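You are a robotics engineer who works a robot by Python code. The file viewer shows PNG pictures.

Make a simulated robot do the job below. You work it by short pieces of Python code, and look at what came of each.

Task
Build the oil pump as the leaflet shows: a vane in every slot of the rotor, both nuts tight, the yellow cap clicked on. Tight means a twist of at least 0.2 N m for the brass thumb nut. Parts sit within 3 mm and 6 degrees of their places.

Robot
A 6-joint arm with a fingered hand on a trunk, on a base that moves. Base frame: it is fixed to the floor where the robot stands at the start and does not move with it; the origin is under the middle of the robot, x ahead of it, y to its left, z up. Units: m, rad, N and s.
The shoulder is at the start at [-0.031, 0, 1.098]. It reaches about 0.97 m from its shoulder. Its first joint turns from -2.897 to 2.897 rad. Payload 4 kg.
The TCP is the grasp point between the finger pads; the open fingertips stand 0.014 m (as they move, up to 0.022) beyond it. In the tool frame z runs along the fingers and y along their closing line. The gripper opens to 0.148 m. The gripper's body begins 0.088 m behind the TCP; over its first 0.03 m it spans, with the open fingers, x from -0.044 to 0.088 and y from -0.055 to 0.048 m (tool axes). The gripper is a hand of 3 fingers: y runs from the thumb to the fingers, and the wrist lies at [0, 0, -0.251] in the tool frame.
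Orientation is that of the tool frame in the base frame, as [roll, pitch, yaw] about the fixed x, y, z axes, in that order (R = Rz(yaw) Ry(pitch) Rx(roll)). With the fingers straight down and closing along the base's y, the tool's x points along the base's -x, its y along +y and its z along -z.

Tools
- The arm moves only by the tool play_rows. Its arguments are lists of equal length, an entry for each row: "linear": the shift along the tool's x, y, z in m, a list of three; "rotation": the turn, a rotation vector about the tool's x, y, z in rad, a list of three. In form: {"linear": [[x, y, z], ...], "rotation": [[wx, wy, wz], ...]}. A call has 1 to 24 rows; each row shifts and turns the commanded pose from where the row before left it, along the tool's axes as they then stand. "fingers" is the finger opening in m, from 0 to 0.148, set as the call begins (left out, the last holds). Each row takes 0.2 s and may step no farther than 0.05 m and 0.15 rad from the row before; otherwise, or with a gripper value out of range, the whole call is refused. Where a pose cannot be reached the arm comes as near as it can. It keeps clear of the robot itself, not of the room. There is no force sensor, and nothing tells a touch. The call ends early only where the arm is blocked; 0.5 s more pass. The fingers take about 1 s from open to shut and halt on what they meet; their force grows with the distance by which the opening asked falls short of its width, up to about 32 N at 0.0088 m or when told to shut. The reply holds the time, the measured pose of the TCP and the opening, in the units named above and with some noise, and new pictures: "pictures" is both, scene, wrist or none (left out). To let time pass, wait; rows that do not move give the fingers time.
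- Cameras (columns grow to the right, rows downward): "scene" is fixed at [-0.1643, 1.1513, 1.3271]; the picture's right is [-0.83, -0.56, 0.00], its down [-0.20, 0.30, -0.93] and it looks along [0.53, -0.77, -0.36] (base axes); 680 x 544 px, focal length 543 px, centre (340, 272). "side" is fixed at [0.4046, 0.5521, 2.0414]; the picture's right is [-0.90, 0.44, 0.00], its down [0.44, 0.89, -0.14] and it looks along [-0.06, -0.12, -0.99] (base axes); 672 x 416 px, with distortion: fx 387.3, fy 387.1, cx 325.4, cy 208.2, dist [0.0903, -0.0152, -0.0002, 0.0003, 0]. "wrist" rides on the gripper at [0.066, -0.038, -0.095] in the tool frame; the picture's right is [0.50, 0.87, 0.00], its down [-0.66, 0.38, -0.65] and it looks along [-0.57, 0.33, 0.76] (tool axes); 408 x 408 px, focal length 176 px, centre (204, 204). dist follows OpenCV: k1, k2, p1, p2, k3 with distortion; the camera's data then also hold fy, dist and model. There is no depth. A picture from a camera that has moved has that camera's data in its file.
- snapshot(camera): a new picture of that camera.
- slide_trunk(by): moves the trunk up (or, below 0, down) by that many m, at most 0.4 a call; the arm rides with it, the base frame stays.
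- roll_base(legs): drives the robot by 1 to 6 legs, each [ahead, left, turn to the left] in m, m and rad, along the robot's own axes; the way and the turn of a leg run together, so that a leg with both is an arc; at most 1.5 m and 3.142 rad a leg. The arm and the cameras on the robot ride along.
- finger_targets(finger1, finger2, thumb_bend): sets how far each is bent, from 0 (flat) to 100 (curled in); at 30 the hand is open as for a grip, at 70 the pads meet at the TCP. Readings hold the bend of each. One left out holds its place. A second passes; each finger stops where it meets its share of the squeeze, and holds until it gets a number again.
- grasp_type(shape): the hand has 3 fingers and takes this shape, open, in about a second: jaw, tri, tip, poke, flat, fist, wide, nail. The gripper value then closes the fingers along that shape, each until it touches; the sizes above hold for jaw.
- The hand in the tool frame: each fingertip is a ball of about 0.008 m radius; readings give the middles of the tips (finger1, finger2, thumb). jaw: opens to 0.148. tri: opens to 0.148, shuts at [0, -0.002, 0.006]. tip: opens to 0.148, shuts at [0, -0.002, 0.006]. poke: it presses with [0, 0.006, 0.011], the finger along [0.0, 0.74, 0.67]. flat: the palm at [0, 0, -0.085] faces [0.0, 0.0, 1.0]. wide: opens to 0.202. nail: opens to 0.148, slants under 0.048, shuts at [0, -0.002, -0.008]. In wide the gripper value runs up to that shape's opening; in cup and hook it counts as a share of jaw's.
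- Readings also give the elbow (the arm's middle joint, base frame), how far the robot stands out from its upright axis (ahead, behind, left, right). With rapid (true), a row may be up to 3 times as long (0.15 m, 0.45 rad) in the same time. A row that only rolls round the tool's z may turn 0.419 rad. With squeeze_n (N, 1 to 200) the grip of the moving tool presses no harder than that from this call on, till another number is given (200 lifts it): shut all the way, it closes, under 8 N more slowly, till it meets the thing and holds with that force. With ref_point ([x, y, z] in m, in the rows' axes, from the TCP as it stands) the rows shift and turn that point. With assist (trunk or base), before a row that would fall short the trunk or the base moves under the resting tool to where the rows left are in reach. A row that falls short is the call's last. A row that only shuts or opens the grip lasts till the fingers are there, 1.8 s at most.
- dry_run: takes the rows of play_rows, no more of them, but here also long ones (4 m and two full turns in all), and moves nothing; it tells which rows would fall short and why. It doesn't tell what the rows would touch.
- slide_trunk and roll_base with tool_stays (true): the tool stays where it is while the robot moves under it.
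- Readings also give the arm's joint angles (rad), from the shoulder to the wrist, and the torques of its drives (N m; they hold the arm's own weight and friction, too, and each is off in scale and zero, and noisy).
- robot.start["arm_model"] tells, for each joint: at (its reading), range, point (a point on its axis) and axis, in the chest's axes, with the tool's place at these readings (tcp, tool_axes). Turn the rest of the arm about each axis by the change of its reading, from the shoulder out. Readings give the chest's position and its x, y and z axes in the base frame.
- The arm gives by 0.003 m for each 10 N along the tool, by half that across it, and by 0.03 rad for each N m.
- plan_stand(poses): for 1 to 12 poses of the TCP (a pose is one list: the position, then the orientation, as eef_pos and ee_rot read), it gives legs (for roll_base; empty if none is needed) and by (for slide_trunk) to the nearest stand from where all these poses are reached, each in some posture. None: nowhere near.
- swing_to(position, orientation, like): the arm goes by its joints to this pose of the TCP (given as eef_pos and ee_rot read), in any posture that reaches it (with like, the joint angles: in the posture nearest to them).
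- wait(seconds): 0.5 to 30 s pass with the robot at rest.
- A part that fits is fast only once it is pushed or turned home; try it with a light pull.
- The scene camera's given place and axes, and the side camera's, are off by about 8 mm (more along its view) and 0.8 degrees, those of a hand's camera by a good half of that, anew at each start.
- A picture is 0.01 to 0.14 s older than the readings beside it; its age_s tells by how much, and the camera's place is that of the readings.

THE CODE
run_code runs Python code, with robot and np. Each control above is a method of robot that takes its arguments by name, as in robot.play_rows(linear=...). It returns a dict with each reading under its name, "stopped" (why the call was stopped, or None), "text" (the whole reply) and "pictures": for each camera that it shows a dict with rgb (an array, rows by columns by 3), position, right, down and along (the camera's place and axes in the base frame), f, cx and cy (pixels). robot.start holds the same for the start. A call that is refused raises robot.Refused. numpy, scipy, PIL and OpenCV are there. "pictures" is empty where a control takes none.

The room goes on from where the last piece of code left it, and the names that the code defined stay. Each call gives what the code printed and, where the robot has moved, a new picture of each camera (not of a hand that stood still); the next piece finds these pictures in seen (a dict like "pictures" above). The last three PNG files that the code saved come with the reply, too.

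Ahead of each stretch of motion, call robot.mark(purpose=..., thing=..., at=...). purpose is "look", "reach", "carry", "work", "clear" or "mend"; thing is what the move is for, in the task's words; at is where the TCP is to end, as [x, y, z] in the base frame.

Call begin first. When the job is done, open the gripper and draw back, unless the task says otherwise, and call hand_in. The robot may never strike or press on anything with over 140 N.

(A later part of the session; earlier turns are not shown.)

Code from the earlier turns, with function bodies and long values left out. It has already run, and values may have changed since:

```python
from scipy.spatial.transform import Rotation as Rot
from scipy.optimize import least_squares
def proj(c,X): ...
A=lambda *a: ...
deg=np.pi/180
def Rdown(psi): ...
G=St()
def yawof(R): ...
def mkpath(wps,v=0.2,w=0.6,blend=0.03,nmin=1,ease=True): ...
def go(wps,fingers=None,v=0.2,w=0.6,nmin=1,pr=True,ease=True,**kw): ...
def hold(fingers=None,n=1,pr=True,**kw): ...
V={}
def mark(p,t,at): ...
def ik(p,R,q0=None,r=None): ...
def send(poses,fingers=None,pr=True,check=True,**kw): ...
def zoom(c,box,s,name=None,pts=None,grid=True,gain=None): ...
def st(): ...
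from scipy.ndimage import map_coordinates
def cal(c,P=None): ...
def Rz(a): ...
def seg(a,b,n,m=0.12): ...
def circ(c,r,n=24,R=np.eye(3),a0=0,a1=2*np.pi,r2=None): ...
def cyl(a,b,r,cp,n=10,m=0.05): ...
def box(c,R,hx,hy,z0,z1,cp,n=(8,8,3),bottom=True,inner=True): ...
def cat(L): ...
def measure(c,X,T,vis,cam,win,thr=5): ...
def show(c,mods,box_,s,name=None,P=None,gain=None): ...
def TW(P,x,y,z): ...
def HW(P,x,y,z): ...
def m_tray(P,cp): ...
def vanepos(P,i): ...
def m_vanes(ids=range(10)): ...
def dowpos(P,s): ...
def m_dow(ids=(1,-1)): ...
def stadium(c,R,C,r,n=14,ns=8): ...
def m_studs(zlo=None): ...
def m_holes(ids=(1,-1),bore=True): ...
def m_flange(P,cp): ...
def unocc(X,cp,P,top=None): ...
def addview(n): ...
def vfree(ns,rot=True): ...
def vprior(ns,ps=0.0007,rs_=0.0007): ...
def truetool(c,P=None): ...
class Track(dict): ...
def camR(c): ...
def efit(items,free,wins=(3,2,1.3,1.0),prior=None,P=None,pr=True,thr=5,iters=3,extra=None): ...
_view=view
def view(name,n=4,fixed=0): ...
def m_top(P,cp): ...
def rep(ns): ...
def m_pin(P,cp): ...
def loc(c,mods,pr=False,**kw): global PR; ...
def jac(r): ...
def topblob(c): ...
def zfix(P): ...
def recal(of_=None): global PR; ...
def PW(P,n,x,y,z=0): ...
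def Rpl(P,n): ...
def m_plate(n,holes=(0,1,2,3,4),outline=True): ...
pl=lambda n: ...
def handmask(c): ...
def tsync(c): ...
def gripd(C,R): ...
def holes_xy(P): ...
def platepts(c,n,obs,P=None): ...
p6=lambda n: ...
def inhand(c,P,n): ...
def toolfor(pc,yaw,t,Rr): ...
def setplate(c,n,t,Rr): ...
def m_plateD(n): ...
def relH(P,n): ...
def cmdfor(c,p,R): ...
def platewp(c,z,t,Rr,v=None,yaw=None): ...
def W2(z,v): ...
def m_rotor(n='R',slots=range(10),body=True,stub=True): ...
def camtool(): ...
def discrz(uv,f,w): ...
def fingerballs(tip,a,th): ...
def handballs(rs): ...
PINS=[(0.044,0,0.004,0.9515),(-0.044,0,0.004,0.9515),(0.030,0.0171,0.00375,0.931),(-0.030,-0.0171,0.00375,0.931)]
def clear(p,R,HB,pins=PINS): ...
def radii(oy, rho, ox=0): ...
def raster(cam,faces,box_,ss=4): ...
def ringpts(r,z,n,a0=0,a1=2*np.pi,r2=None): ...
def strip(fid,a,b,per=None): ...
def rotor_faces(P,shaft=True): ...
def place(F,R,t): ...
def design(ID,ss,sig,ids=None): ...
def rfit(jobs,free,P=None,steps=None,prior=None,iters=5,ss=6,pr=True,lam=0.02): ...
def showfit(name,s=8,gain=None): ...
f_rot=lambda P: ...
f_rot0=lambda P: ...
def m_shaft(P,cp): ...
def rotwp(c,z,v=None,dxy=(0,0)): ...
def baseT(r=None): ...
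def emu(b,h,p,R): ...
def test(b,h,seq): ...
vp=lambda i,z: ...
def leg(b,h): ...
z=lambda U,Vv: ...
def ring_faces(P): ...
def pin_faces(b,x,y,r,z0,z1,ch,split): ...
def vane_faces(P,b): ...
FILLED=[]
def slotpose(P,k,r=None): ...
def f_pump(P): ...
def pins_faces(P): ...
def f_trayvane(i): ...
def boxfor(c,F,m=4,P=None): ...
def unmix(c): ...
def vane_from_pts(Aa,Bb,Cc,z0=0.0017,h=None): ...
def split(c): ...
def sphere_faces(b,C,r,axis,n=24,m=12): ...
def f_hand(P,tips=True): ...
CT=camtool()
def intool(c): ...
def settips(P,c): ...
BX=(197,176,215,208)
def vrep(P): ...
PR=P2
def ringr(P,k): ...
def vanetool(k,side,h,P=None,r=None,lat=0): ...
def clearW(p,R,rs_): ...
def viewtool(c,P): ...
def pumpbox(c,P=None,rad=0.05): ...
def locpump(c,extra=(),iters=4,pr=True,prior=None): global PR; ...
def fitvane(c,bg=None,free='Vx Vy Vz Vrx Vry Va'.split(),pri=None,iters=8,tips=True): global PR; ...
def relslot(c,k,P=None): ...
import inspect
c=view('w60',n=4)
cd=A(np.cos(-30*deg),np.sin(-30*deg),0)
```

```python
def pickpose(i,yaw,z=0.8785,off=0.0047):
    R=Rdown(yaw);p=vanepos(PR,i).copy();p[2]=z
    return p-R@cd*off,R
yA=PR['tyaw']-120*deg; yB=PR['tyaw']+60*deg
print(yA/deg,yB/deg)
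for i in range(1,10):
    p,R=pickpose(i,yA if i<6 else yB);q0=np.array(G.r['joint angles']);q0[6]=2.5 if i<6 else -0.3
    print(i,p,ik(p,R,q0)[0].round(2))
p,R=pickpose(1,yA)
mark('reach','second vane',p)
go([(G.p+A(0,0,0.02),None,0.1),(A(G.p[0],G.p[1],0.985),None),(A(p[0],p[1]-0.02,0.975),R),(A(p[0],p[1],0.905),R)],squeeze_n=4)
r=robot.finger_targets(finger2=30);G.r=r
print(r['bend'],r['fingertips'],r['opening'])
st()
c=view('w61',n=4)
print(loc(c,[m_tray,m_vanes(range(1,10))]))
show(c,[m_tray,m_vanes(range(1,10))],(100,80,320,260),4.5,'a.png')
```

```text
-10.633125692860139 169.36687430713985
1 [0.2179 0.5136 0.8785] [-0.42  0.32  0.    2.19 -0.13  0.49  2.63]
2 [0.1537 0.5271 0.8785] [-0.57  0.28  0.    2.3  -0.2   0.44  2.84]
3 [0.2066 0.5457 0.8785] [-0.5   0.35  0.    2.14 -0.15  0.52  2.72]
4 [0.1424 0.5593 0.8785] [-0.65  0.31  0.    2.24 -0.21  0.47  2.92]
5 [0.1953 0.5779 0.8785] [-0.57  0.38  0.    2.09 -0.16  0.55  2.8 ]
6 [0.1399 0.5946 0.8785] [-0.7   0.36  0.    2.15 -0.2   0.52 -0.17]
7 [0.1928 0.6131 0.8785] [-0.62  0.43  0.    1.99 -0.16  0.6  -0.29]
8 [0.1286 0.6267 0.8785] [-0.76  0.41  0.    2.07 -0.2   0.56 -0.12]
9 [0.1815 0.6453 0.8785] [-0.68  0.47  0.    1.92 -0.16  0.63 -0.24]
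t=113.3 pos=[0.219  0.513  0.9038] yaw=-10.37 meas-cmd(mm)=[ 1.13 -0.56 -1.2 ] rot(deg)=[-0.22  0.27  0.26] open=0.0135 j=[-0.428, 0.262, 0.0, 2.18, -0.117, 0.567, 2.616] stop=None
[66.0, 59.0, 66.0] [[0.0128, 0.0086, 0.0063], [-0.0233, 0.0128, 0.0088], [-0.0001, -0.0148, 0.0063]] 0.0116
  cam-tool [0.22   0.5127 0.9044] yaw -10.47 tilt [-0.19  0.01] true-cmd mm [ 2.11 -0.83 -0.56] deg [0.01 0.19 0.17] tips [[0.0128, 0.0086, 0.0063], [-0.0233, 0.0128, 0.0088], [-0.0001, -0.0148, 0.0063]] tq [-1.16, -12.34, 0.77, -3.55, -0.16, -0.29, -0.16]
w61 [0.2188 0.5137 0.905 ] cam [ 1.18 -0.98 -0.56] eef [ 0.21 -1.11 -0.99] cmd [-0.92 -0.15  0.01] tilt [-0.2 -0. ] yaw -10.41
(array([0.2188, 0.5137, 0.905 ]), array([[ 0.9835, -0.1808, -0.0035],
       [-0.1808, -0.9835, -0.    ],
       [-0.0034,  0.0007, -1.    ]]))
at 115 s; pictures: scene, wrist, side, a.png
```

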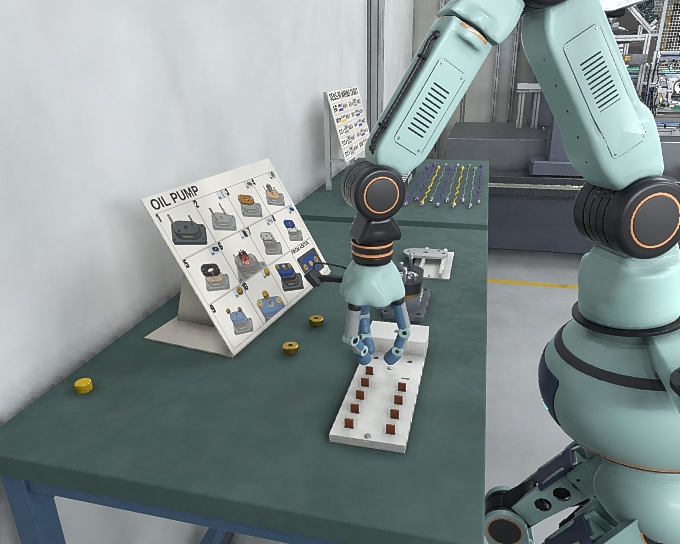

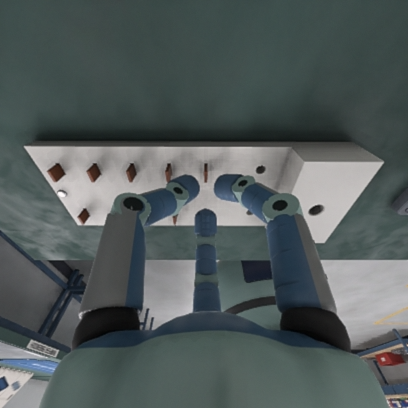

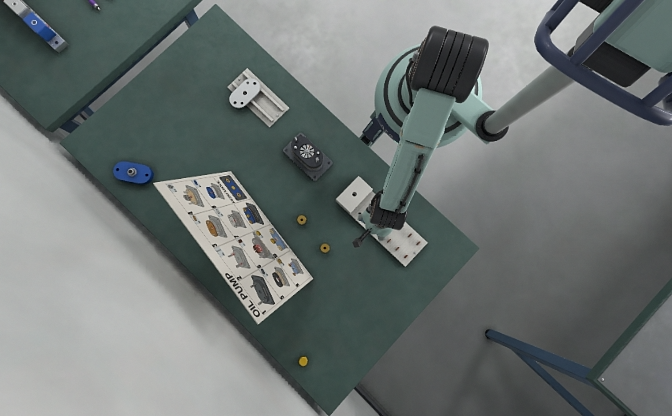

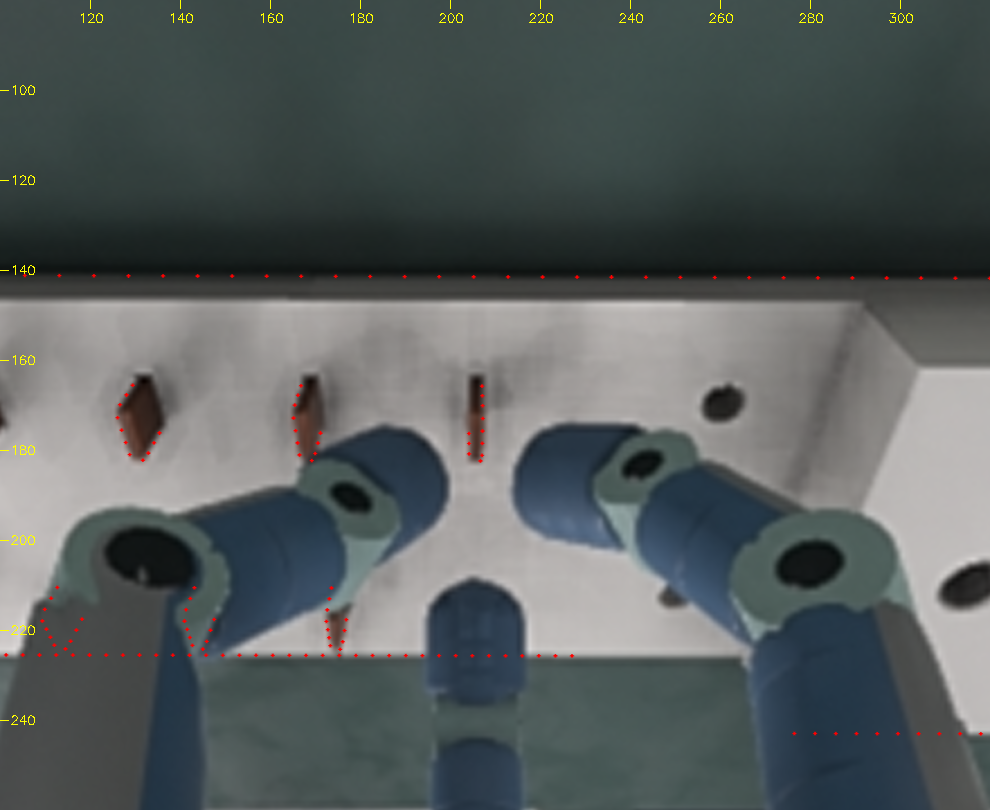

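```python
print(r['text'])
s=robot.snapshot(camera='wrist');print({k:v for k,v in s.items() if k!='pictures'})
```

```text
clock: 114.6
eef_pos: [0.219, 0.5126, 0.904]
ee_rot: [3.139, 0.004, -0.179]
opening: 0.0116
shape: fingers
bend: [66.0, 59.0, 66.0]
fingertips: [[0.0128, 0.0086, 0.0063], [-0.0233, 0.0128, 0.0088], [-0.0001, -0.0148, 0.0063]]
joint angles: [-0.426, 0.26, 0.0, 2.182, -0.117, 0.565, 2.613]
joint torques: [-1.16, -12.34, 0.77, -3.55, -0.16, -0.29, -0.16]
elbow: [0.0737, 0.3518, 1.4287]
trunk travel left (down, up): [-0.25, 0.067]
robot x, y, heading: [-0.0403, 0.2546, 0.341]
stands out: [0.441, 0.293, 0.337, 0.26]
chest position: [-0.0991, 0.2326, 1.1024]
chest axes: [[0.9308, 0.3314, -0.1542], [-0.3354, 0.9421, 0.0], [0.1452, 0.0517, 0.988]]
{'stopped': None, 'text': 'taken', 'taken': ''}
at 115 s; pictures: none, as the robot has not moved
```

```python
def ft(pr=True,**kw):
    r=robot.finger_targets(**kw);G.r=r
    if pr: print('bend',r['bend'],'tips',r['fingertips'],'open',r['opening'],r['stopped'])
hold(squeeze_n=200)
ft(finger2=30)
if G.r['bend'][1]<35:
    p,R=pickpose(1,yA);pc,Rc=cmdfor(V['w61'],p,R)
    go([(pc,Rc)],v=0.06,squeeze_n=4)
    c=view('w62',n=4)
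    loc(c,[m_tray,m_vanes(range(2,10))]);print(p)
    show(c,[m_tray,m_vanes(range(1,10))],(150,130,260,240),8,'a.png')
```

```text
t=115.3 pos=[0.219  0.5126 0.904 ] yaw=-10.26 meas-cmd(mm)=[ 1.13 -0.96 -1.  ] rot(deg)=[-0.1   0.25  0.38] open=0.0115 j=[-0.426, 0.26, 0.0, 2.182, -0.117, 0.565, 2.613] stop=None
bend [66.0, 30.0, 66.0] tips [[0.0128, 0.0086, 0.0063], [-0.0713, 0.0412, 0.0061], [-0.0001, -0.0148, 0.0063]] open 0.0116 None
t=117.5 pos=[0.2169 0.5148 0.8795] yaw=-10.26 meas-cmd(mm)=[-0.04  1.4   0.99] rot(deg)=[-0.11  0.45  0.6 ] open=0.0116 j=[-0.424, 0.321, 0.0, 2.194, -0.131, 0.492, 2.63] stop=None
w62 [0.2171 0.514  0.8785] cam [ 0.58  0.02 -0.34] eef [-0.25  0.76  0.96] cmd [-0.2  -0.63 -0.03] tilt [-0.17 -0.07] yaw -10.35
[0.2179 0.5136 0.8785]
at 117 s; pictures: scene, wrist, side, a.png
```

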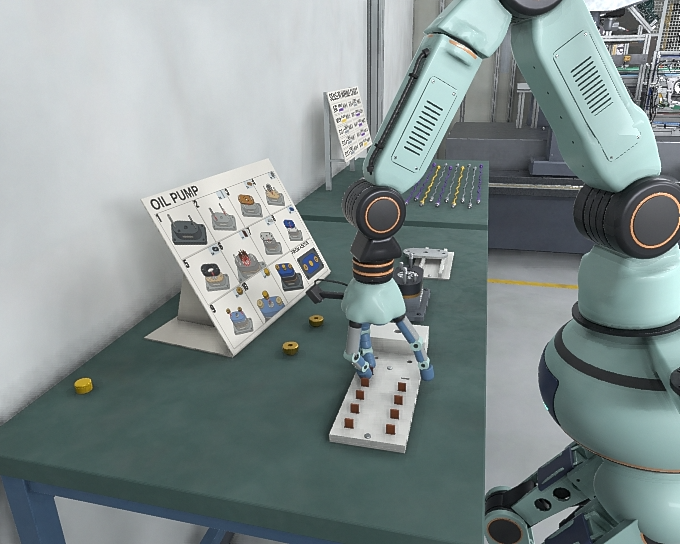

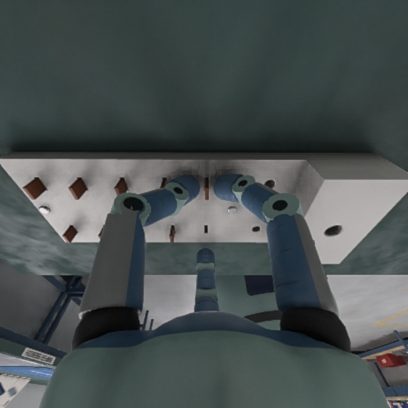

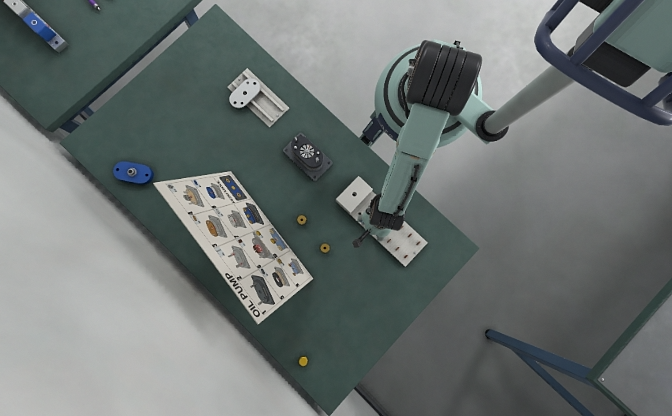

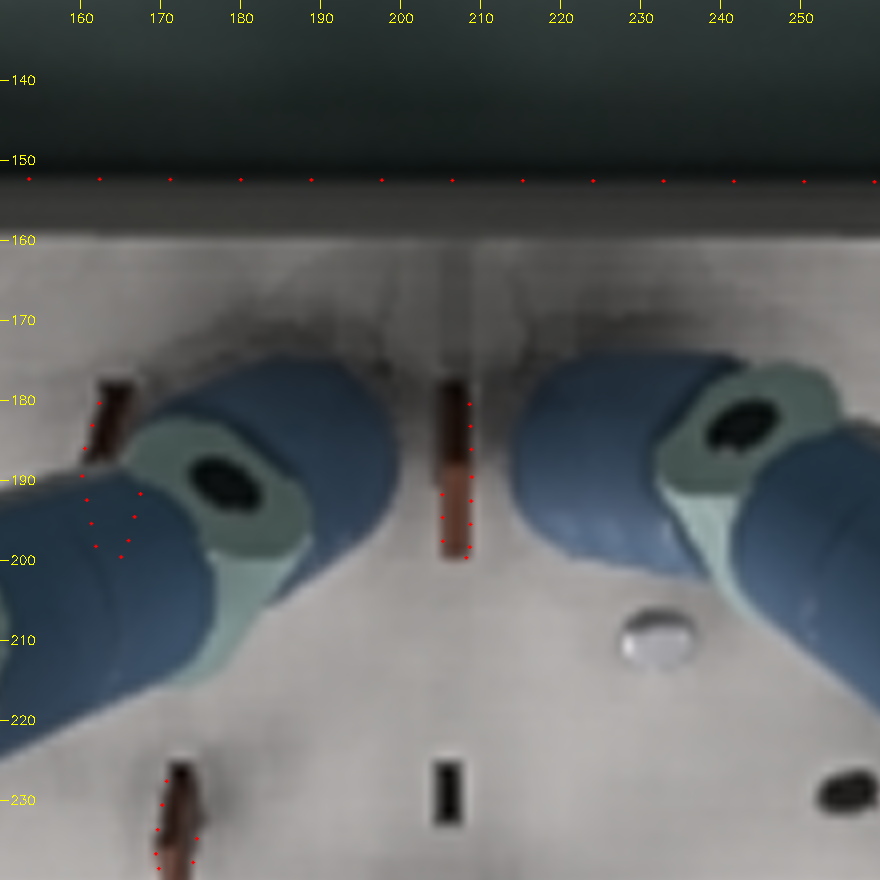

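```python
ft(finger1=70,thumb_bend=70)
c=view('w63',n=4)
zoom(c,(170,155,245,220),12,'a.png');st()
```

```text
bend [68.0, 30.0, 70.0] tips [[0.0087, 0.0062, 0.0066], [-0.0713, 0.0412, 0.0061], [0.0002, -0.0085, 0.0065]] open 0.0024 None
  cam-tool [0.2177 0.5142 0.8782] yaw -10.36 tilt [-0.12 -0.07] true-cmd mm [ 0.8   0.77 -0.32] deg [-0.07  0.32  0.49] tips [[0.0087, 0.0062, 0.0066], [-0.0713, 0.0412, 0.0061], [0.0002, -0.0085, 0.0065]] tq [-1.3, -13.11, 0.65, -3.02, -0.17, -0.18, -0.13]
at 119 s; pictures: scene, wrist, side, a.png
```

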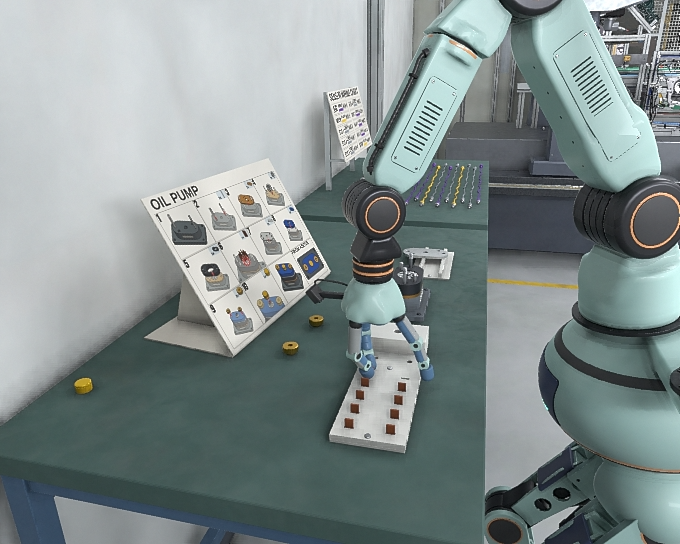

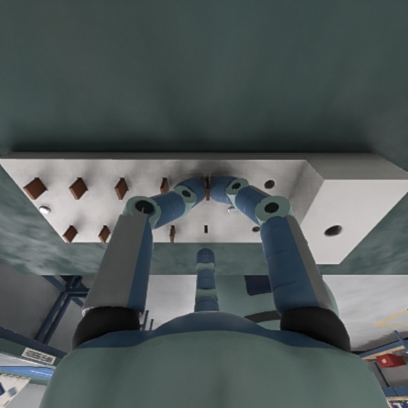

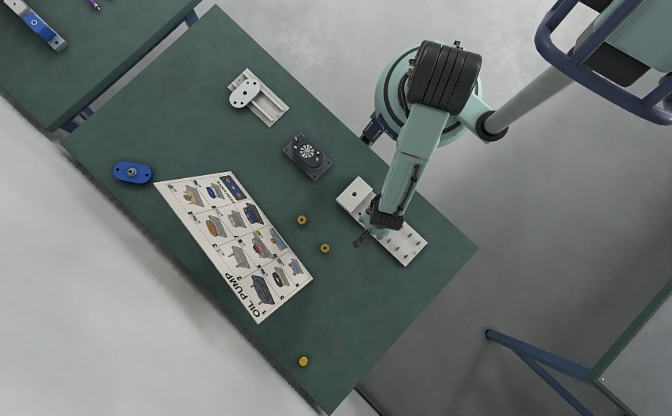

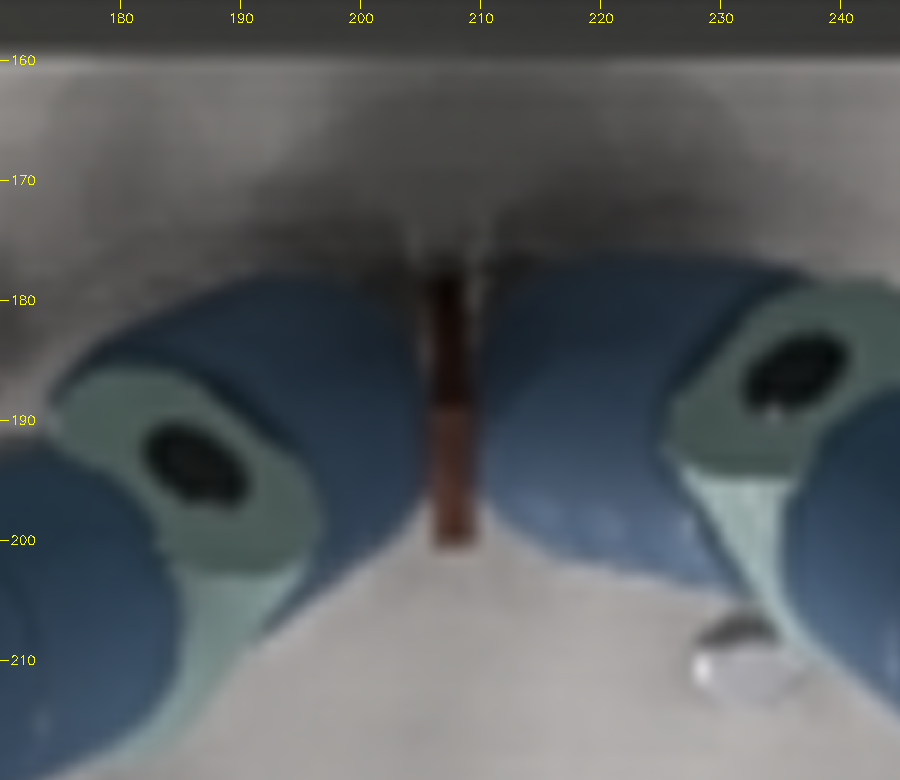

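```python
tV=cd*0.0047+A(0,0,0.0027); RV=Rz(-30*deg)
mark('carry','second vane',vanetool(4,-1,-0.007)[0])
go([(G.p+A(0,0,0.018),None)],v=0.04)
c=view('w64',n=8)
zoom(c,(180,160,235,215),16,'a.png');st();print(G.r['bend'])
```

```text
t=120.0 pos=[0.2163 0.5137 0.8956] yaw=-10.37 meas-cmd(mm)=[-0.64  0.3  -0.91] rot(deg)=[-0.11  0.45  0.48] open=0.0009 j=[-0.428, 0.279, 0.0, 2.187, -0.12, 0.543, 2.62] stop=None
  cam-tool [0.2178 0.5132 0.8961] yaw -10.38 tilt [-0.14 -0.08] true-cmd mm [ 0.85 -0.23 -0.39] deg [-0.08  0.34  0.47] tips [[0.0089, 0.0046, 0.0072], [-0.0713, 0.0412, 0.0061], [-0.0004, -0.0083, 0.0061]] tq [-1.11, -12.42, 0.58, -3.73, -0.13, -0.2, -0.2]
[68.0, 30.0, 70.0]
at 120 s; pictures: scene, wrist, side, a.png
```

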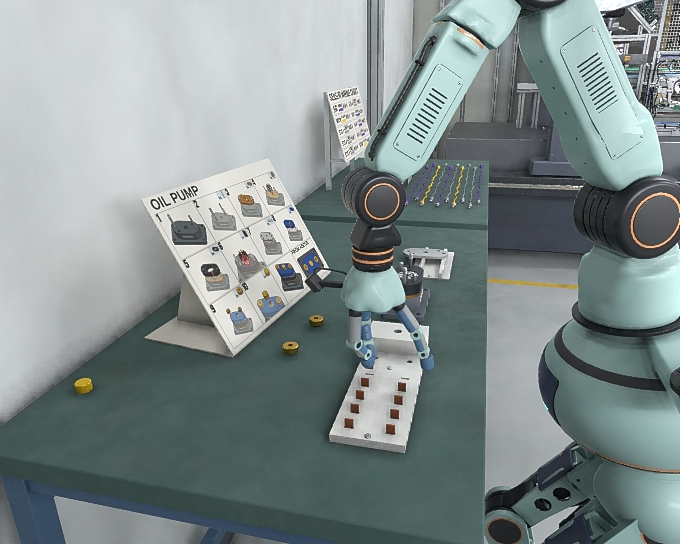

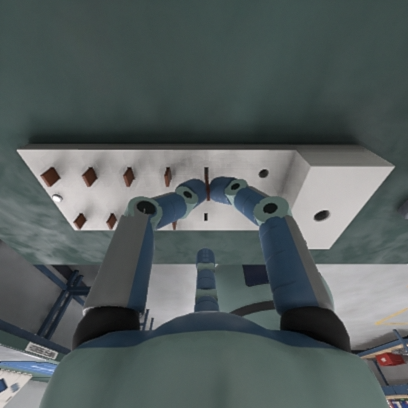

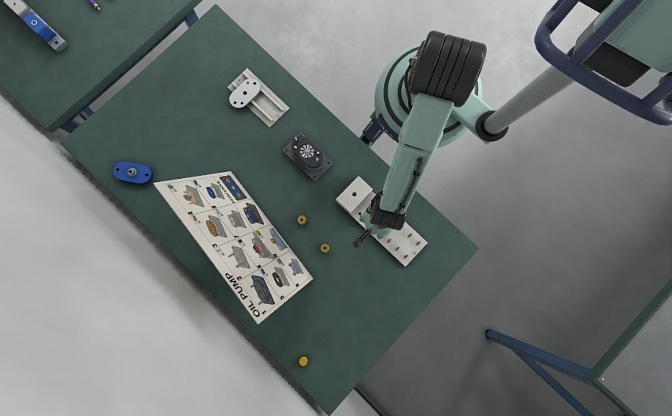

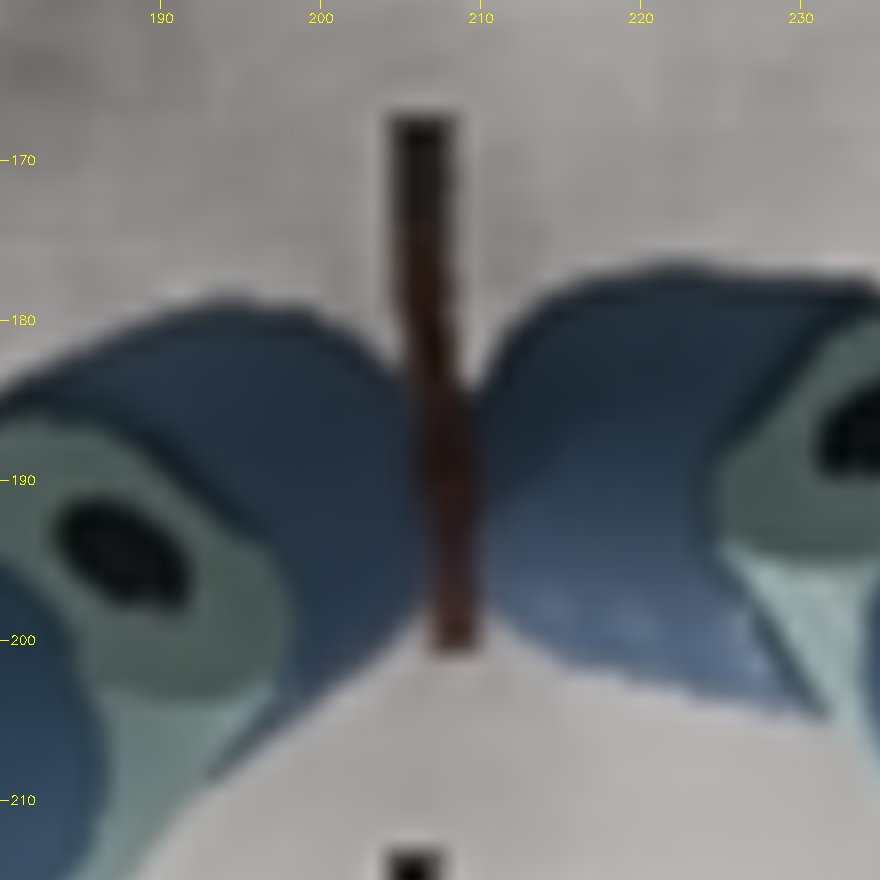

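```python
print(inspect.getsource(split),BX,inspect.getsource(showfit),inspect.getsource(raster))
import time
c=V['w64'];loc(c,[m_tray,m_vanes(range(2,10))])
def f_slotT(i):
    def f(P):
        w,t=P['Gw'],P['Gt']*0.95
        return place([(820,np.array([[w,-t,0],[w,t,0],[-w,t,0],[-w,-t,0]]))],Rz(P['tyaw']-np.pi/2),vanepos(P,i)+A(0,0,P['tz']))
    return f
settips(PR,c)
PR.update(Vx=0.0047*cd[0]+0.0005,Vy=0.0047*cd[1]+0.0008,Vz=0.0027,Vrx=0.03,Vry=0.0,Va=-30*deg,Er=0.0098,Gr=0.0098)
t0=time.time()
tV,RV=fitvane(c,f_slotT(1),pri={'Vz':(0.0027,0.0003),'Va':(-30*deg,0.06)})
print(time.time()-t0)
showfit('a.png')
```

```text
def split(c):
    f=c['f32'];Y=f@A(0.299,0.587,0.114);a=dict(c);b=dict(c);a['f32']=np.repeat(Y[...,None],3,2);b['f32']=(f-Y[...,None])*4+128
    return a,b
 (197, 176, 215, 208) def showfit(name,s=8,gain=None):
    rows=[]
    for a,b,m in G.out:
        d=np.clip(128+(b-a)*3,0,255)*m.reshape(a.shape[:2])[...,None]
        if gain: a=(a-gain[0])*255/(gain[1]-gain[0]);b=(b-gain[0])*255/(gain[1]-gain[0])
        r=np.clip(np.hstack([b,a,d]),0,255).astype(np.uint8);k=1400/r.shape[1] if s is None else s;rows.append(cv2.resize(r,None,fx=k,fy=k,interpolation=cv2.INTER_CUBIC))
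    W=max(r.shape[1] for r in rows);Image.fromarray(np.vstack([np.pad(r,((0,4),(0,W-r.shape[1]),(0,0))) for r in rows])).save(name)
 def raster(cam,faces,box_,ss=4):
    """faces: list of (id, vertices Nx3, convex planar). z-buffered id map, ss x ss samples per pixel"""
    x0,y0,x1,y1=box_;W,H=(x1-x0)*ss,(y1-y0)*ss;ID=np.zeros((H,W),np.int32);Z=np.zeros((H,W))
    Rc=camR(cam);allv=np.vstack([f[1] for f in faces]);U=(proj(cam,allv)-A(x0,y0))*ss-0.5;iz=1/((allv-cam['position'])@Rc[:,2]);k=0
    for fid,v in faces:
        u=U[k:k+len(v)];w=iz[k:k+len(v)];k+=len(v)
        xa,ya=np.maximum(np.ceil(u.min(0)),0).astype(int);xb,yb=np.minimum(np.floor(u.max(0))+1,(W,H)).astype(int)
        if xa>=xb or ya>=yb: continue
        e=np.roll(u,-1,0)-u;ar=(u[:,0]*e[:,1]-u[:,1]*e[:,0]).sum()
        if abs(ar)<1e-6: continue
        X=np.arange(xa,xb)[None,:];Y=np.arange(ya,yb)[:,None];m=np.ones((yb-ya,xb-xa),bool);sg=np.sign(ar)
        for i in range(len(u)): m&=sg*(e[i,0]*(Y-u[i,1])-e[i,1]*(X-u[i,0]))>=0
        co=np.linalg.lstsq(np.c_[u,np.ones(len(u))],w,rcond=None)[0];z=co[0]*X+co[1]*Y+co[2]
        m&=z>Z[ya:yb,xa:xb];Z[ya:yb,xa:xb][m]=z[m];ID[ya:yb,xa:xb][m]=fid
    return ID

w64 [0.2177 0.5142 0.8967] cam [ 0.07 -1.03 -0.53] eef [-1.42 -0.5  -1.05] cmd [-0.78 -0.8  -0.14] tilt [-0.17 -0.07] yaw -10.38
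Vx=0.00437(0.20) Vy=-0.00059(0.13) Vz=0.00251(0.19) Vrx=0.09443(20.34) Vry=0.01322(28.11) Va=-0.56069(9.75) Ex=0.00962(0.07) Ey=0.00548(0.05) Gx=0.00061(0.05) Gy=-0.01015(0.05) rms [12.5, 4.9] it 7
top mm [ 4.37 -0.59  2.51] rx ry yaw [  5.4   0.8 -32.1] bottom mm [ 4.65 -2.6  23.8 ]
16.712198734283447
at 120 s; pictures: a.png
```

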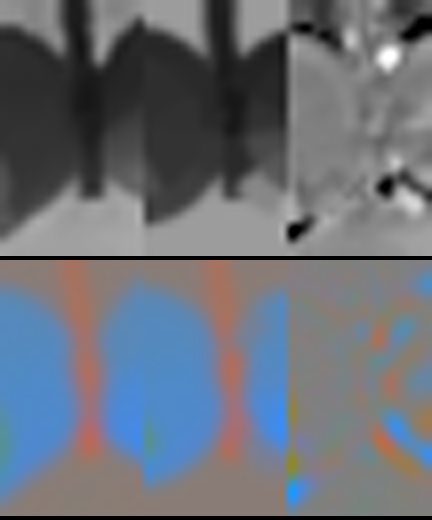

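```python
def brown(c):
    U=unmix(c);return U[...,0]
for n in('w62','w63','w64'):
    c=V[n];B=brown(c);Y=c['f32']@A(0.299,0.587,0.114);xs=np.arange(200,215)+0.5
    print(n)
    for y in range(170,205):
        b=B[y,200:215];b=np.clip(b-0.3*b.max(),0,None);x=(b*xs).sum()/b.sum()
        print(y,f"{x:.2f} B{B[y,200:215].max():.0f} Y{map_coordinates(Y,[[y],[x-0.5]],order=1)[0]:.0f}",end=' | ')
    print()
print(CT)
```

```text
w62
code98:7: RuntimeWarning: invalid value encountered in scalar divide
  b=B[y,200:215];b=np.clip(b-0.3*b.max(),0,None);x=(b*xs).sum()/b.sum()
170 nan B-3 Y0 | 171 nan B-4 Y0 | 172 nan B-3 Y0 | 173 nan B-0 Y0 | 174 206.50 B1 Y59 | 175 212.50 B2 Y59 | 176 nan B-0 Y0 | 177 207.27 B4 Y36 | 178 206.02 B10 Y21 | 179 206.61 B21 Y15 | 180 206.95 B22 Y18 | 181 206.93 B26 Y20 | 182 206.95 B29 Y20 | 183 206.95 B25 Y20 | 184 206.82 B28 Y21 | 185 206.88 B29 Y22 | 186 206.78 B37 Y21 | 187 207.06 B53 Y28 | 188 207.11 B71 Y55 | 189 207.09 B88 Y68 | 190 207.12 B96 Y67 | 191 207.06 B94 Y67 | 192 207.01 B89 Y66 | 193 207.01 B87 Y65 | 194 207.00 B88 Y64 | 195 207.02 B89 Y65 | 196 207.02 B90 Y65 | 197 207.00 B88 Y65 | 198 207.00 B77 Y62 | 199 206.93 B54 Y83 | 200 206.94 B24 Y141 | 201 206.56 B4 Y154 | 202 202.85 B3 Y152 | 203 205.00 B3 Y152 | 204 211.50 B2 Y159 | 
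w63
170 212.50 B1 Y68 | 171 212.05 B2 Y65 | 172 201.50 B1 Y61 | 173 213.98 B0 Y48 | 174 213.50 B0 Y48 | 175 212.50 B0 Y45 | 176 nan B-0 Y0 | 177 207.69 B3 Y30 | 178 207.13 B10 Y15 | 179 207.12 B16 Y11 | 180 207.32 B23 Y12 | 181 207.36 B24 Y15 | 182 207.20 B27 Y17 | 183 207.26 B31 Y19 | 184 207.30 B31 Y20 | 185 207.42 B33 Y18 | 186 207.66 B34 Y18 | 187 207.84 B36 Y18 | 188 207.83 B46 Y24 | 189 207.67 B53 Y42 | 190 207.65 B58 Y46 | 191 207.59 B65 Y45 | 192 207.54 B66 Y45 | 193 207.46 B71 Y47 | 194 207.43 B74 Y52 | 195 207.50 B77 Y57 | 196 207.60 B77 Y58 | 197 207.70 B77 Y58 | 198 207.79 B74 Y56 | 199 207.89 B60 Y59 | 200 207.85 B39 Y97 | 201 207.68 B17 Y144 | 202 206.07 B7 Y143 | 203 208.57 B4 Y146 | 204 207.79 B3 Y149 | 
w64
170 210.78 B3 Y139 | 171 206.51 B3 Y30 | 172 207.85 B3 Y66 | 173 205.95 B12 Y34 | 174 206.17 B25 Y38 | 175 206.22 B35 Y34 | 176 206.23 B35 Y33 | 177 206.17 B34 Y34 | 178 206.34 B36 Y31 | 179 206.55 B37 Y27 | 180 206.76 B36 Y29 | 181 206.95 B36 Y28 | 182 206.91 B37 Y30 | 183 207.03 B39 Y32 | 184 207.31 B43 Y32 | 185 207.54 B42 Y29 | 186 207.80 B38 Y27 | 187 207.87 B40 Y25 | 188 207.92 B41 Y25 | 189 207.92 B46 Y25 | 190 208.04 B49 Y30 | 191 208.22 B50 Y31 | 192 208.29 B48 Y32 | 193 208.29 B48 Y33 | 194 208.37 B50 Y36 | 195 208.37 B53 Y40 | 196 208.47 B63 Y44 | 197 208.42 B70 Y47 | 198 208.37 B68 Y49 | 199 208.34 B58 Y48 | 200 208.38 B36 Y78 | 201 208.25 B11 Y148 | 202 205.03 B4 Y158 | 203 210.66 B5 Y158 | 204 208.92 B3 Y160 | 
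{'position': array([ 0.075 , -0.0455, -0.1048]), 'right': array([ 0.4996,  0.8663, -0.002 ]), 'down': array([-0.6573,  0.3776, -0.6522]), 'along': array([-0.5642,  0.3272,  0.7581]), 'f': 175.8, 'cx': 204, 'cy': 204, '_R': array([[ 0.5   , -0.6551, -0.5664],
       [ 0.866 ,  0.3782,  0.327 ],
       [ 0.    , -0.654 ,  0.7565]]), '_Rk': array([0.5  , 0.866, 0.   ])}
at 120 s; pictures: none, as the robot has not moved
```

```python
def vpose(x):
    # x: along (toward camera), lateral, z of top; lateral tilt, in-plane tilt, yaw
    R0=Rz(-30*deg);R=R0@Rot.from_rotvec([x[3],x[4],0]).as_matrix()@Rz(x[5]);return R0@A(x[0],x[1],x[2]),R
def vcorn(x):
    t,R=vpose(x);w=PR['Vw']-0.0001;h=PR['Vh']-0.0001
    return proj(CT,np.array([t+R@A(w,0,h),t+R@A(w,0,0),t+R@A(-w,0,0)]))
def vline(c,y0=170,y1=206):
    B=brown(c);xs=np.arange(200,215)+0.5;o=[]
    for y in range(y0,y1):
        b=B[y,200:215];m=b.max();b=np.clip(b-0.3*m,0,None);o.append((y+0.5,(b*xs).sum()/(b.sum()+1e-9),m))
    return np.array(o)
def edgerow(img,x,ya,yb,frac=0.5):
    ys=np.arange(ya,yb,0.05);v=np.mean([map_coordinates(img,[ys-0.5,np.full_like(ys,x-0.5+d)],order=1) for d in(-0.5,0,0.5)],0)
    lo,hi=v[:15].mean(),v[-15:].mean();s=np.clip((v-lo)/(hi-lo),0,1);return yb-s.sum()*0.05,lo,hi
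def lum(c): return c['f32']@A(0.299,0.587,0.114)
def fitv(c,rb,rt,zt,rn=None,x0=None,sb=0.2,st_=0.15,pr=True,sig=(0.003,0.003,0.0002,0.1,0.1,0.05)):
    L=vline(c);L=L[(L[:,0]>(rb or 176)+1.0)&(L[:,0]<(rt or 200)-0.7)&(L[:,2]>10)];x0=np.array(x0 if x0 is not None else [0.0047,0,zt,0,0,0],float)
    def f(x):
        u=vcorn(x);e=list((np.interp(L[:,0],u[:,1],u[:,0])-L[:,1])/0.3)
        if rb: e.append((u[0,1]-rb)/sb)
        if rt: e.append((u[2,1]-rt)/st_)
        if rn: e.append((u[1,1]-rn)/0.25)
        return np.r_[e,(x-x0)/np.array(sig)]
    x=least_squares(f,x0,x_scale=[.001,.001,.001,.05,.05,.05]).x;t,R=vpose(x)
    if pr: print('along,lat,z mm',(x[:3]*1000).round(2),'tilt lat, inplane, yaw',(x[3:]/deg).round(1),'bottom (along,lat,z)',(Rz(30*deg)@(t+R@A(0,0,PR['Vh']))*1000).round(2),'px',vcorn(x).round(2).tolist())
    return x
c=V['w62'];p_,R_=truetool(c);pv=vanepos(PR,1)+A(0,0,PR['vz']);print('expected',Rz(30*deg)@R_.T@(pv-p_)*1000)
rt=edgerow(lum(c),207,197,203);rn=edgerow(lum(c),207,185,191);print(rt,rn)
fitv(c,None,rt[0],0.0027,rn[0],sig=(0.003,0.003,0.0002,0.1,0.005,0.05))
c=V['w63'];rt=edgerow(lum(c),207.7,198,204);rn=edgerow(lum(c),207.6,186,192);print(rt,rn)
fitv(c,None,rt[0],0.0027,rn[0])
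c=V['w64'];rt=edgerow(lum(c),208.4,198,204);rb=edgerow(brown(c),206.1,170.5,177.5);print(rt,rb)
xV=fitv(c,rb[0],rt[0],0.0027)
```

```text
expected [5.2266 0.7157 2.7201]
(np.float64(199.95056782889378), np.float64(64.95158541666652), np.float64(152.4981312499996)) (np.float64(188.12692873426622), np.float64(21.00433958333333), np.float64(67.55575624999886))
along,lat,z mm [5.11 0.61 2.69] tilt lat, inplane, yaw [ 0.2 -0.  -0.4] bottom (along,lat,z) [ 5.09  0.54 24.08] px [[206.59, 173.52], [207.05, 188.3], [206.99, 199.88]]
(np.float64(200.60290708129054), np.float64(59.27429208333344), np.float64(146.54185375000264)) (np.float64(188.9355090282598), np.float64(19.603044861111055), np.float64(44.95103583333359))
along,lat,z mm [4.45 1.1  2.7 ] tilt lat, inplane, yaw [ 0.7 -1.1 -0.7] bottom (along,lat,z) [ 4.05  0.84 24.08] px [[206.89, 174.53], [207.66, 188.93], [207.64, 200.6]]
(np.float64(200.83207910724198), np.float64(52.5494259027779), np.float64(158.69582604166743)) (np.float64(173.99163230607064), np.float64(0.46922904618392935), np.float64(33.553883956450846))
along,lat,z mm [3.89 1.62 2.7 ] tilt lat, inplane, yaw [ 4.2  2.6 -2.4] bottom (along,lat,z) [ 4.85  0.04 24.  ] px [[205.78, 174.0], [208.14, 189.83], [208.47, 200.83]]
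at 120 s; pictures: none, as the robot has not moved
```

```python
tV,RV=vpose(xV)
k=4;side=-1
p,R=vanetool(k,side,0.004);pe,_=vanetool(k,side,-0.007)
print(p,yawof(R)/deg,R[:2,2]/deg,[clearW(pe,R,[r,0.082,r]) for r in(0.0105,0.0135,0.0148)])
off=A(-0.0008,0.0,0)
go([(A(G.p[0]+0.005,G.p[1]-0.02,0.945),None),(A(p[0]-0.015,p[1]+0.09,0.992),R),(A(p[0],p[1],0.988)+off,R),(p+off,R,0.08)])
c=view('w65',n=8);st()
locpump(c,['Ra'])
zoom(c,(170,145,245,220),12,'a.png',gain=(0,170))
```

```text
[0.2954 0.2132 0.9468] 41.11289373982105 [ 3.1763 -3.7977] [np.float64(0.005512394102582512), np.float64(0.003999932220445344), np.float64(0.0034150524869362934)]
t=123.6 pos=[0.2951 0.2131 0.9452] yaw=41.48 meas-cmd(mm)=[ 0.52 -0.06 -1.57] rot(deg)=[0.05 0.28 0.37] open=0.0009 j=[0.396, 0.086, 0.0, 2.292, -0.007, 0.567, 0.805] stop=None
  cam-tool [0.2953 0.2131 0.9466] yaw 41.33 tilt [ 2.85 -3.77] true-cmd mm [ 0.72 -0.03 -0.22] deg [0.02 0.34 0.22] tips [[0.0089, 0.0046, 0.0072], [-0.0713, 0.0412, 0.0061], [-0.0004, -0.0083, 0.0061]] tq [0.57, -9.07, 0.61, -3.78, -0.18, -0.37, -0.15]
w65_0=0.00094(0.01) w65_1=-0.00077(0.02) w65_2=0.00076(0.05) Ra=1.91276(1.18) rms [10.6] it 3
w65 [0.2963 0.2128 0.9455] cam [-0.99  0.29  1.02] eef [-1.19  0.26 -0.33] cmd [-1.71  0.32  1.24] tilt [ 2.86 -3.77] yaw 41.34
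at 124 s; pictures: scene, wrist, side, a.png
```

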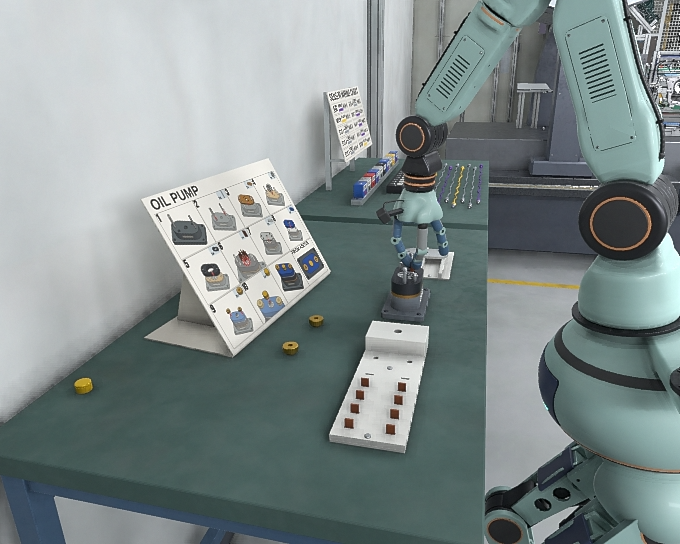

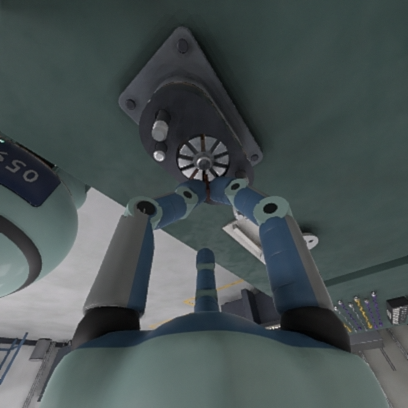

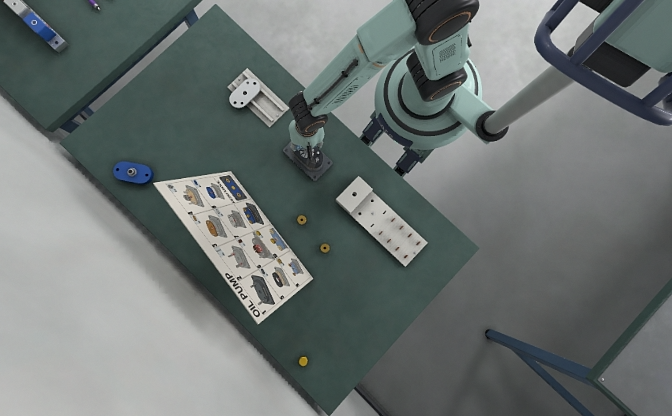

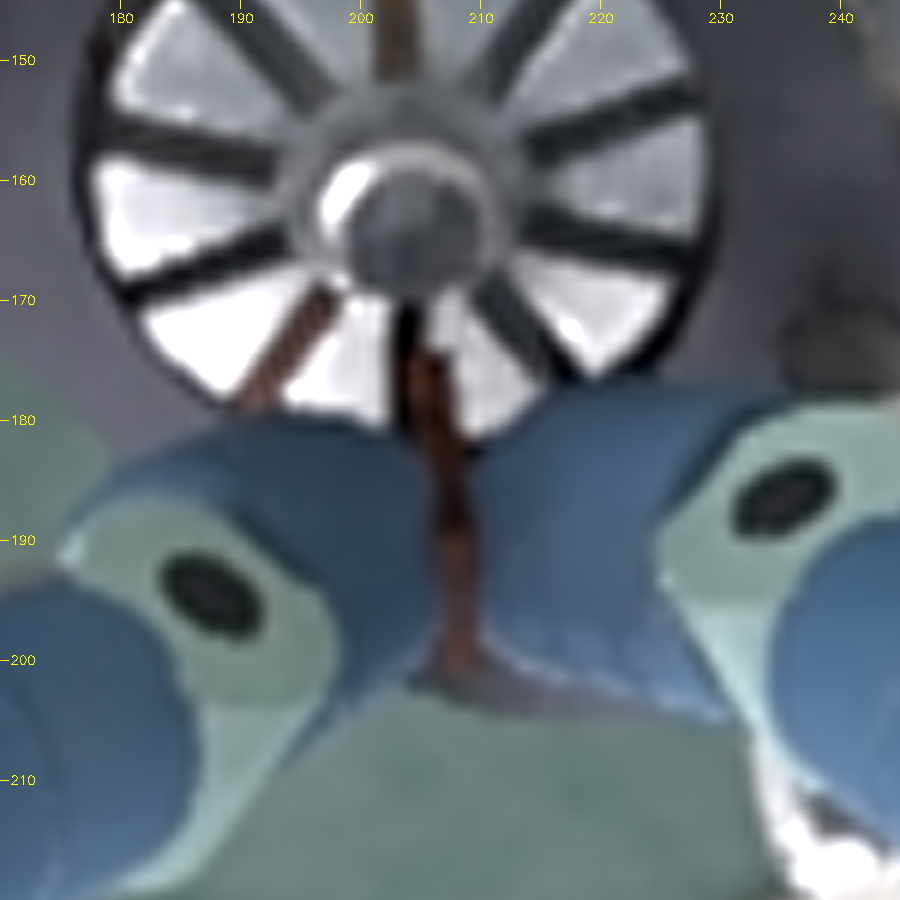

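```python
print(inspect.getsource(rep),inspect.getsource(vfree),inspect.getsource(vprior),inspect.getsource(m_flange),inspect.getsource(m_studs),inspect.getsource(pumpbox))
c=V['w65'];showfit('b.png',s=5)
sv=dict(PR)
loc(c,[m_flange],pr=True)
loc(c,[m_flange,m_studs],pr=True)
mr=m_rotor(slots=[0,1,2,5,6,7,8,9],body=False,stub=False)
loc(c,[m_flange,mr],pr=True)
show(c,[m_flange,m_rotor(body=False,stub=False),m_studs],(110,20,275,190),6,'a.png',gain=(0,200))
```

```text
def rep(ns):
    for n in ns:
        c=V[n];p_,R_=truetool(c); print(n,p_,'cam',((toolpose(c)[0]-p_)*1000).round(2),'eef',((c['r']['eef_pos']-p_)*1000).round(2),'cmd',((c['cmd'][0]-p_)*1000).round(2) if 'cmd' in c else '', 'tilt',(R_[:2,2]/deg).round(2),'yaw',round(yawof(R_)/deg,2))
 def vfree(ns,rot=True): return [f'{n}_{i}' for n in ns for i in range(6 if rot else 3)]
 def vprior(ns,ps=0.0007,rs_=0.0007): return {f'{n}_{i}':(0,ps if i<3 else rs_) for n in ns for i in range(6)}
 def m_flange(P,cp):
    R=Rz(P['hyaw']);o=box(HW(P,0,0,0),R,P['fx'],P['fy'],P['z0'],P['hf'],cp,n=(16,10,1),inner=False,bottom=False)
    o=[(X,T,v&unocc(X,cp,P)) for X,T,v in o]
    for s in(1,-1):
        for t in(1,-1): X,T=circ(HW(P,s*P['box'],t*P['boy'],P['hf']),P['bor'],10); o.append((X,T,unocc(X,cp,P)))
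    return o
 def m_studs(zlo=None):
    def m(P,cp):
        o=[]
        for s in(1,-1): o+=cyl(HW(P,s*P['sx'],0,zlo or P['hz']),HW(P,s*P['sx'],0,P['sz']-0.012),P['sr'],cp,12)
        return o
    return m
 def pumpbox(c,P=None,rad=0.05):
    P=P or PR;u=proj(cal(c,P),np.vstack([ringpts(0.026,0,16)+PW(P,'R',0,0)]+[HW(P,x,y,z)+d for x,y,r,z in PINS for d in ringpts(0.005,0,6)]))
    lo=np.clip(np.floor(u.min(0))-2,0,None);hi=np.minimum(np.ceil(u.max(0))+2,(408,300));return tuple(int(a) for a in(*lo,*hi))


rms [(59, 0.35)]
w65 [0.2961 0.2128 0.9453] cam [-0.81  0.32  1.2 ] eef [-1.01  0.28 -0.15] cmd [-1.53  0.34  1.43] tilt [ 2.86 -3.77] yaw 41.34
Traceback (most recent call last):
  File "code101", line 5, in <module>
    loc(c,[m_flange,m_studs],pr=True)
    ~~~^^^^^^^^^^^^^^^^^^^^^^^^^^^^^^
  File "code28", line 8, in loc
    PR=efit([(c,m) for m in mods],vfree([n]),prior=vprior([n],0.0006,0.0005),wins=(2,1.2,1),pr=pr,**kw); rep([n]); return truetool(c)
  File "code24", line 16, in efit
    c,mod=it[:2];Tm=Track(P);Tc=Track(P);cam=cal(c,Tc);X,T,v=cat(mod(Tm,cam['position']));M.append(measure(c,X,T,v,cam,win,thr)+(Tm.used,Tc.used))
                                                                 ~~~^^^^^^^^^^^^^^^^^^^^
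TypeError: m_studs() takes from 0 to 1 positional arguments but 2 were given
at 124 s; pictures: b.png
```

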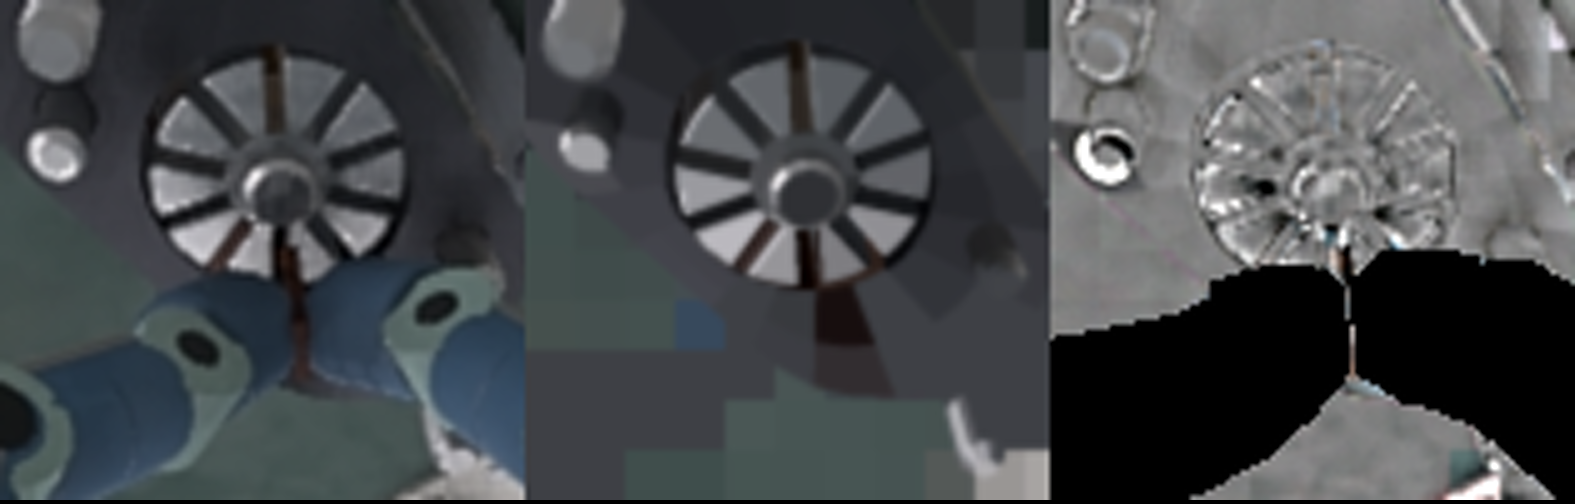

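```python
PR=sv
def relv(c,k,x):
    p_,R_=truetool(c);t,R=vpose(x);Rs=Rpl(PR,'R')@Rz(k*np.pi/5)
    o=[Rs.T@(p_+R_@(t+R@A(s*PR['Vw'],0,z))-PW(PR,'R',0,0))*1000 for z in(PR['Vh'],0) for s in(1,-1)]
    print(f"slot {k} (r 9.1..{ringr(PR,k)*1000:.1f}): lower",o[0].round(2),o[1].round(2),'upper',o[2].round(2),o[3].round(2));return o
rb=edgerow(brown(c),205.9,170.5,177.5);rn=edgerow(lum(c),208,186,193);print(rb,rn)
x2=fitv(c,rb[0],200.83,0.0027,rn[0],x0=xV,sb=0.4)
relv(c,4,xV);relv(c,4,x2)
xV=(xV+x2)/2;tV,RV=vpose(xV)
p,R=vanetool(4,-1,0.001);pc,Rc=cmdfor(c,p,R);print((pc-G.p)*1000)
go([(pc,Rc)],v=0.02,nmin=2)
c=view('w66',n=8);st()
locpump(c,[],iters=2)
relv(c,4,xV)
zoom(c,(180,155,235,205),16,'a.png',gain=(0,170))
```

```text
(np.float64(174.37018157918072), np.float64(7.962205071814224), np.float64(45.83912872308478)) (np.float64(189.7224007266611), np.float64(16.463224999999827), np.float64(34.12618437500025))
along,lat,z mm [3.98 1.69 2.7 ] tilt lat, inplane, yaw [ 5.9  1.3 -1.6] bottom (along,lat,z) [ 4.48 -0.52 23.97] px [[205.2, 174.32], [208.32, 189.63], [208.47, 200.84]]
slot 4 (r 9.1..22.3): lower [10.05  0.77  2.73] [21.48  0.79  2.75] upper [10.02  0.89 24.12] [21.45  0.91 24.14]
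slot 4 (r 9.1..22.3): lower [10.4   0.27  2.63] [21.82  0.14  2.88] upper [ 9.94  1.04 24.  ] [21.36  0.9  24.25]
[-0.9448  0.2367 -1.8248]
t=124.3 pos=[0.2945 0.2135 0.9438] yaw=41.37 meas-cmd(mm)=[ 0.87  0.1  -1.15] rot(deg)=[ 0.23  0.2  -0.04] open=0.0009 j=[0.403, 0.075, 0.0, 2.318, 0.012, 0.524, 0.785] stop=None
  cam-tool [0.2955 0.2129 0.9439] yaw 41.42 tilt [ 4.43 -3.31] true-cmd mm [ 1.91 -0.46 -1.02] deg [0.17 0.08 0.  ] tips [[0.0089, 0.0046, 0.0072], [-0.0713, 0.0412, 0.0061], [-0.0004, -0.0083, 0.0061]] tq [0.57, -9.67, 0.61, -3.77, -0.1, -0.38, -0.2]
w66_0=-0.00049(0.02) w66_1=-0.00047(0.02) w66_2=0.00032(0.05) rms [10.2] it 1
w66 [0.2952 0.2132 0.9433] cam [ 0.38 -0.27  0.6 ] eef [-0.66  0.29  0.47] cmd [-1.53  0.19  1.62] tilt [ 4.43 -3.31] yaw 41.41
slot 4 (r 9.1..22.3): lower [ 9.82 -0.09  0.67] [21.24 -0.14  0.62] upper [ 9.91 -0.16 22.06] [21.33 -0.21 22.01]
at 124 s; pictures: scene, wrist, side, a.png
```

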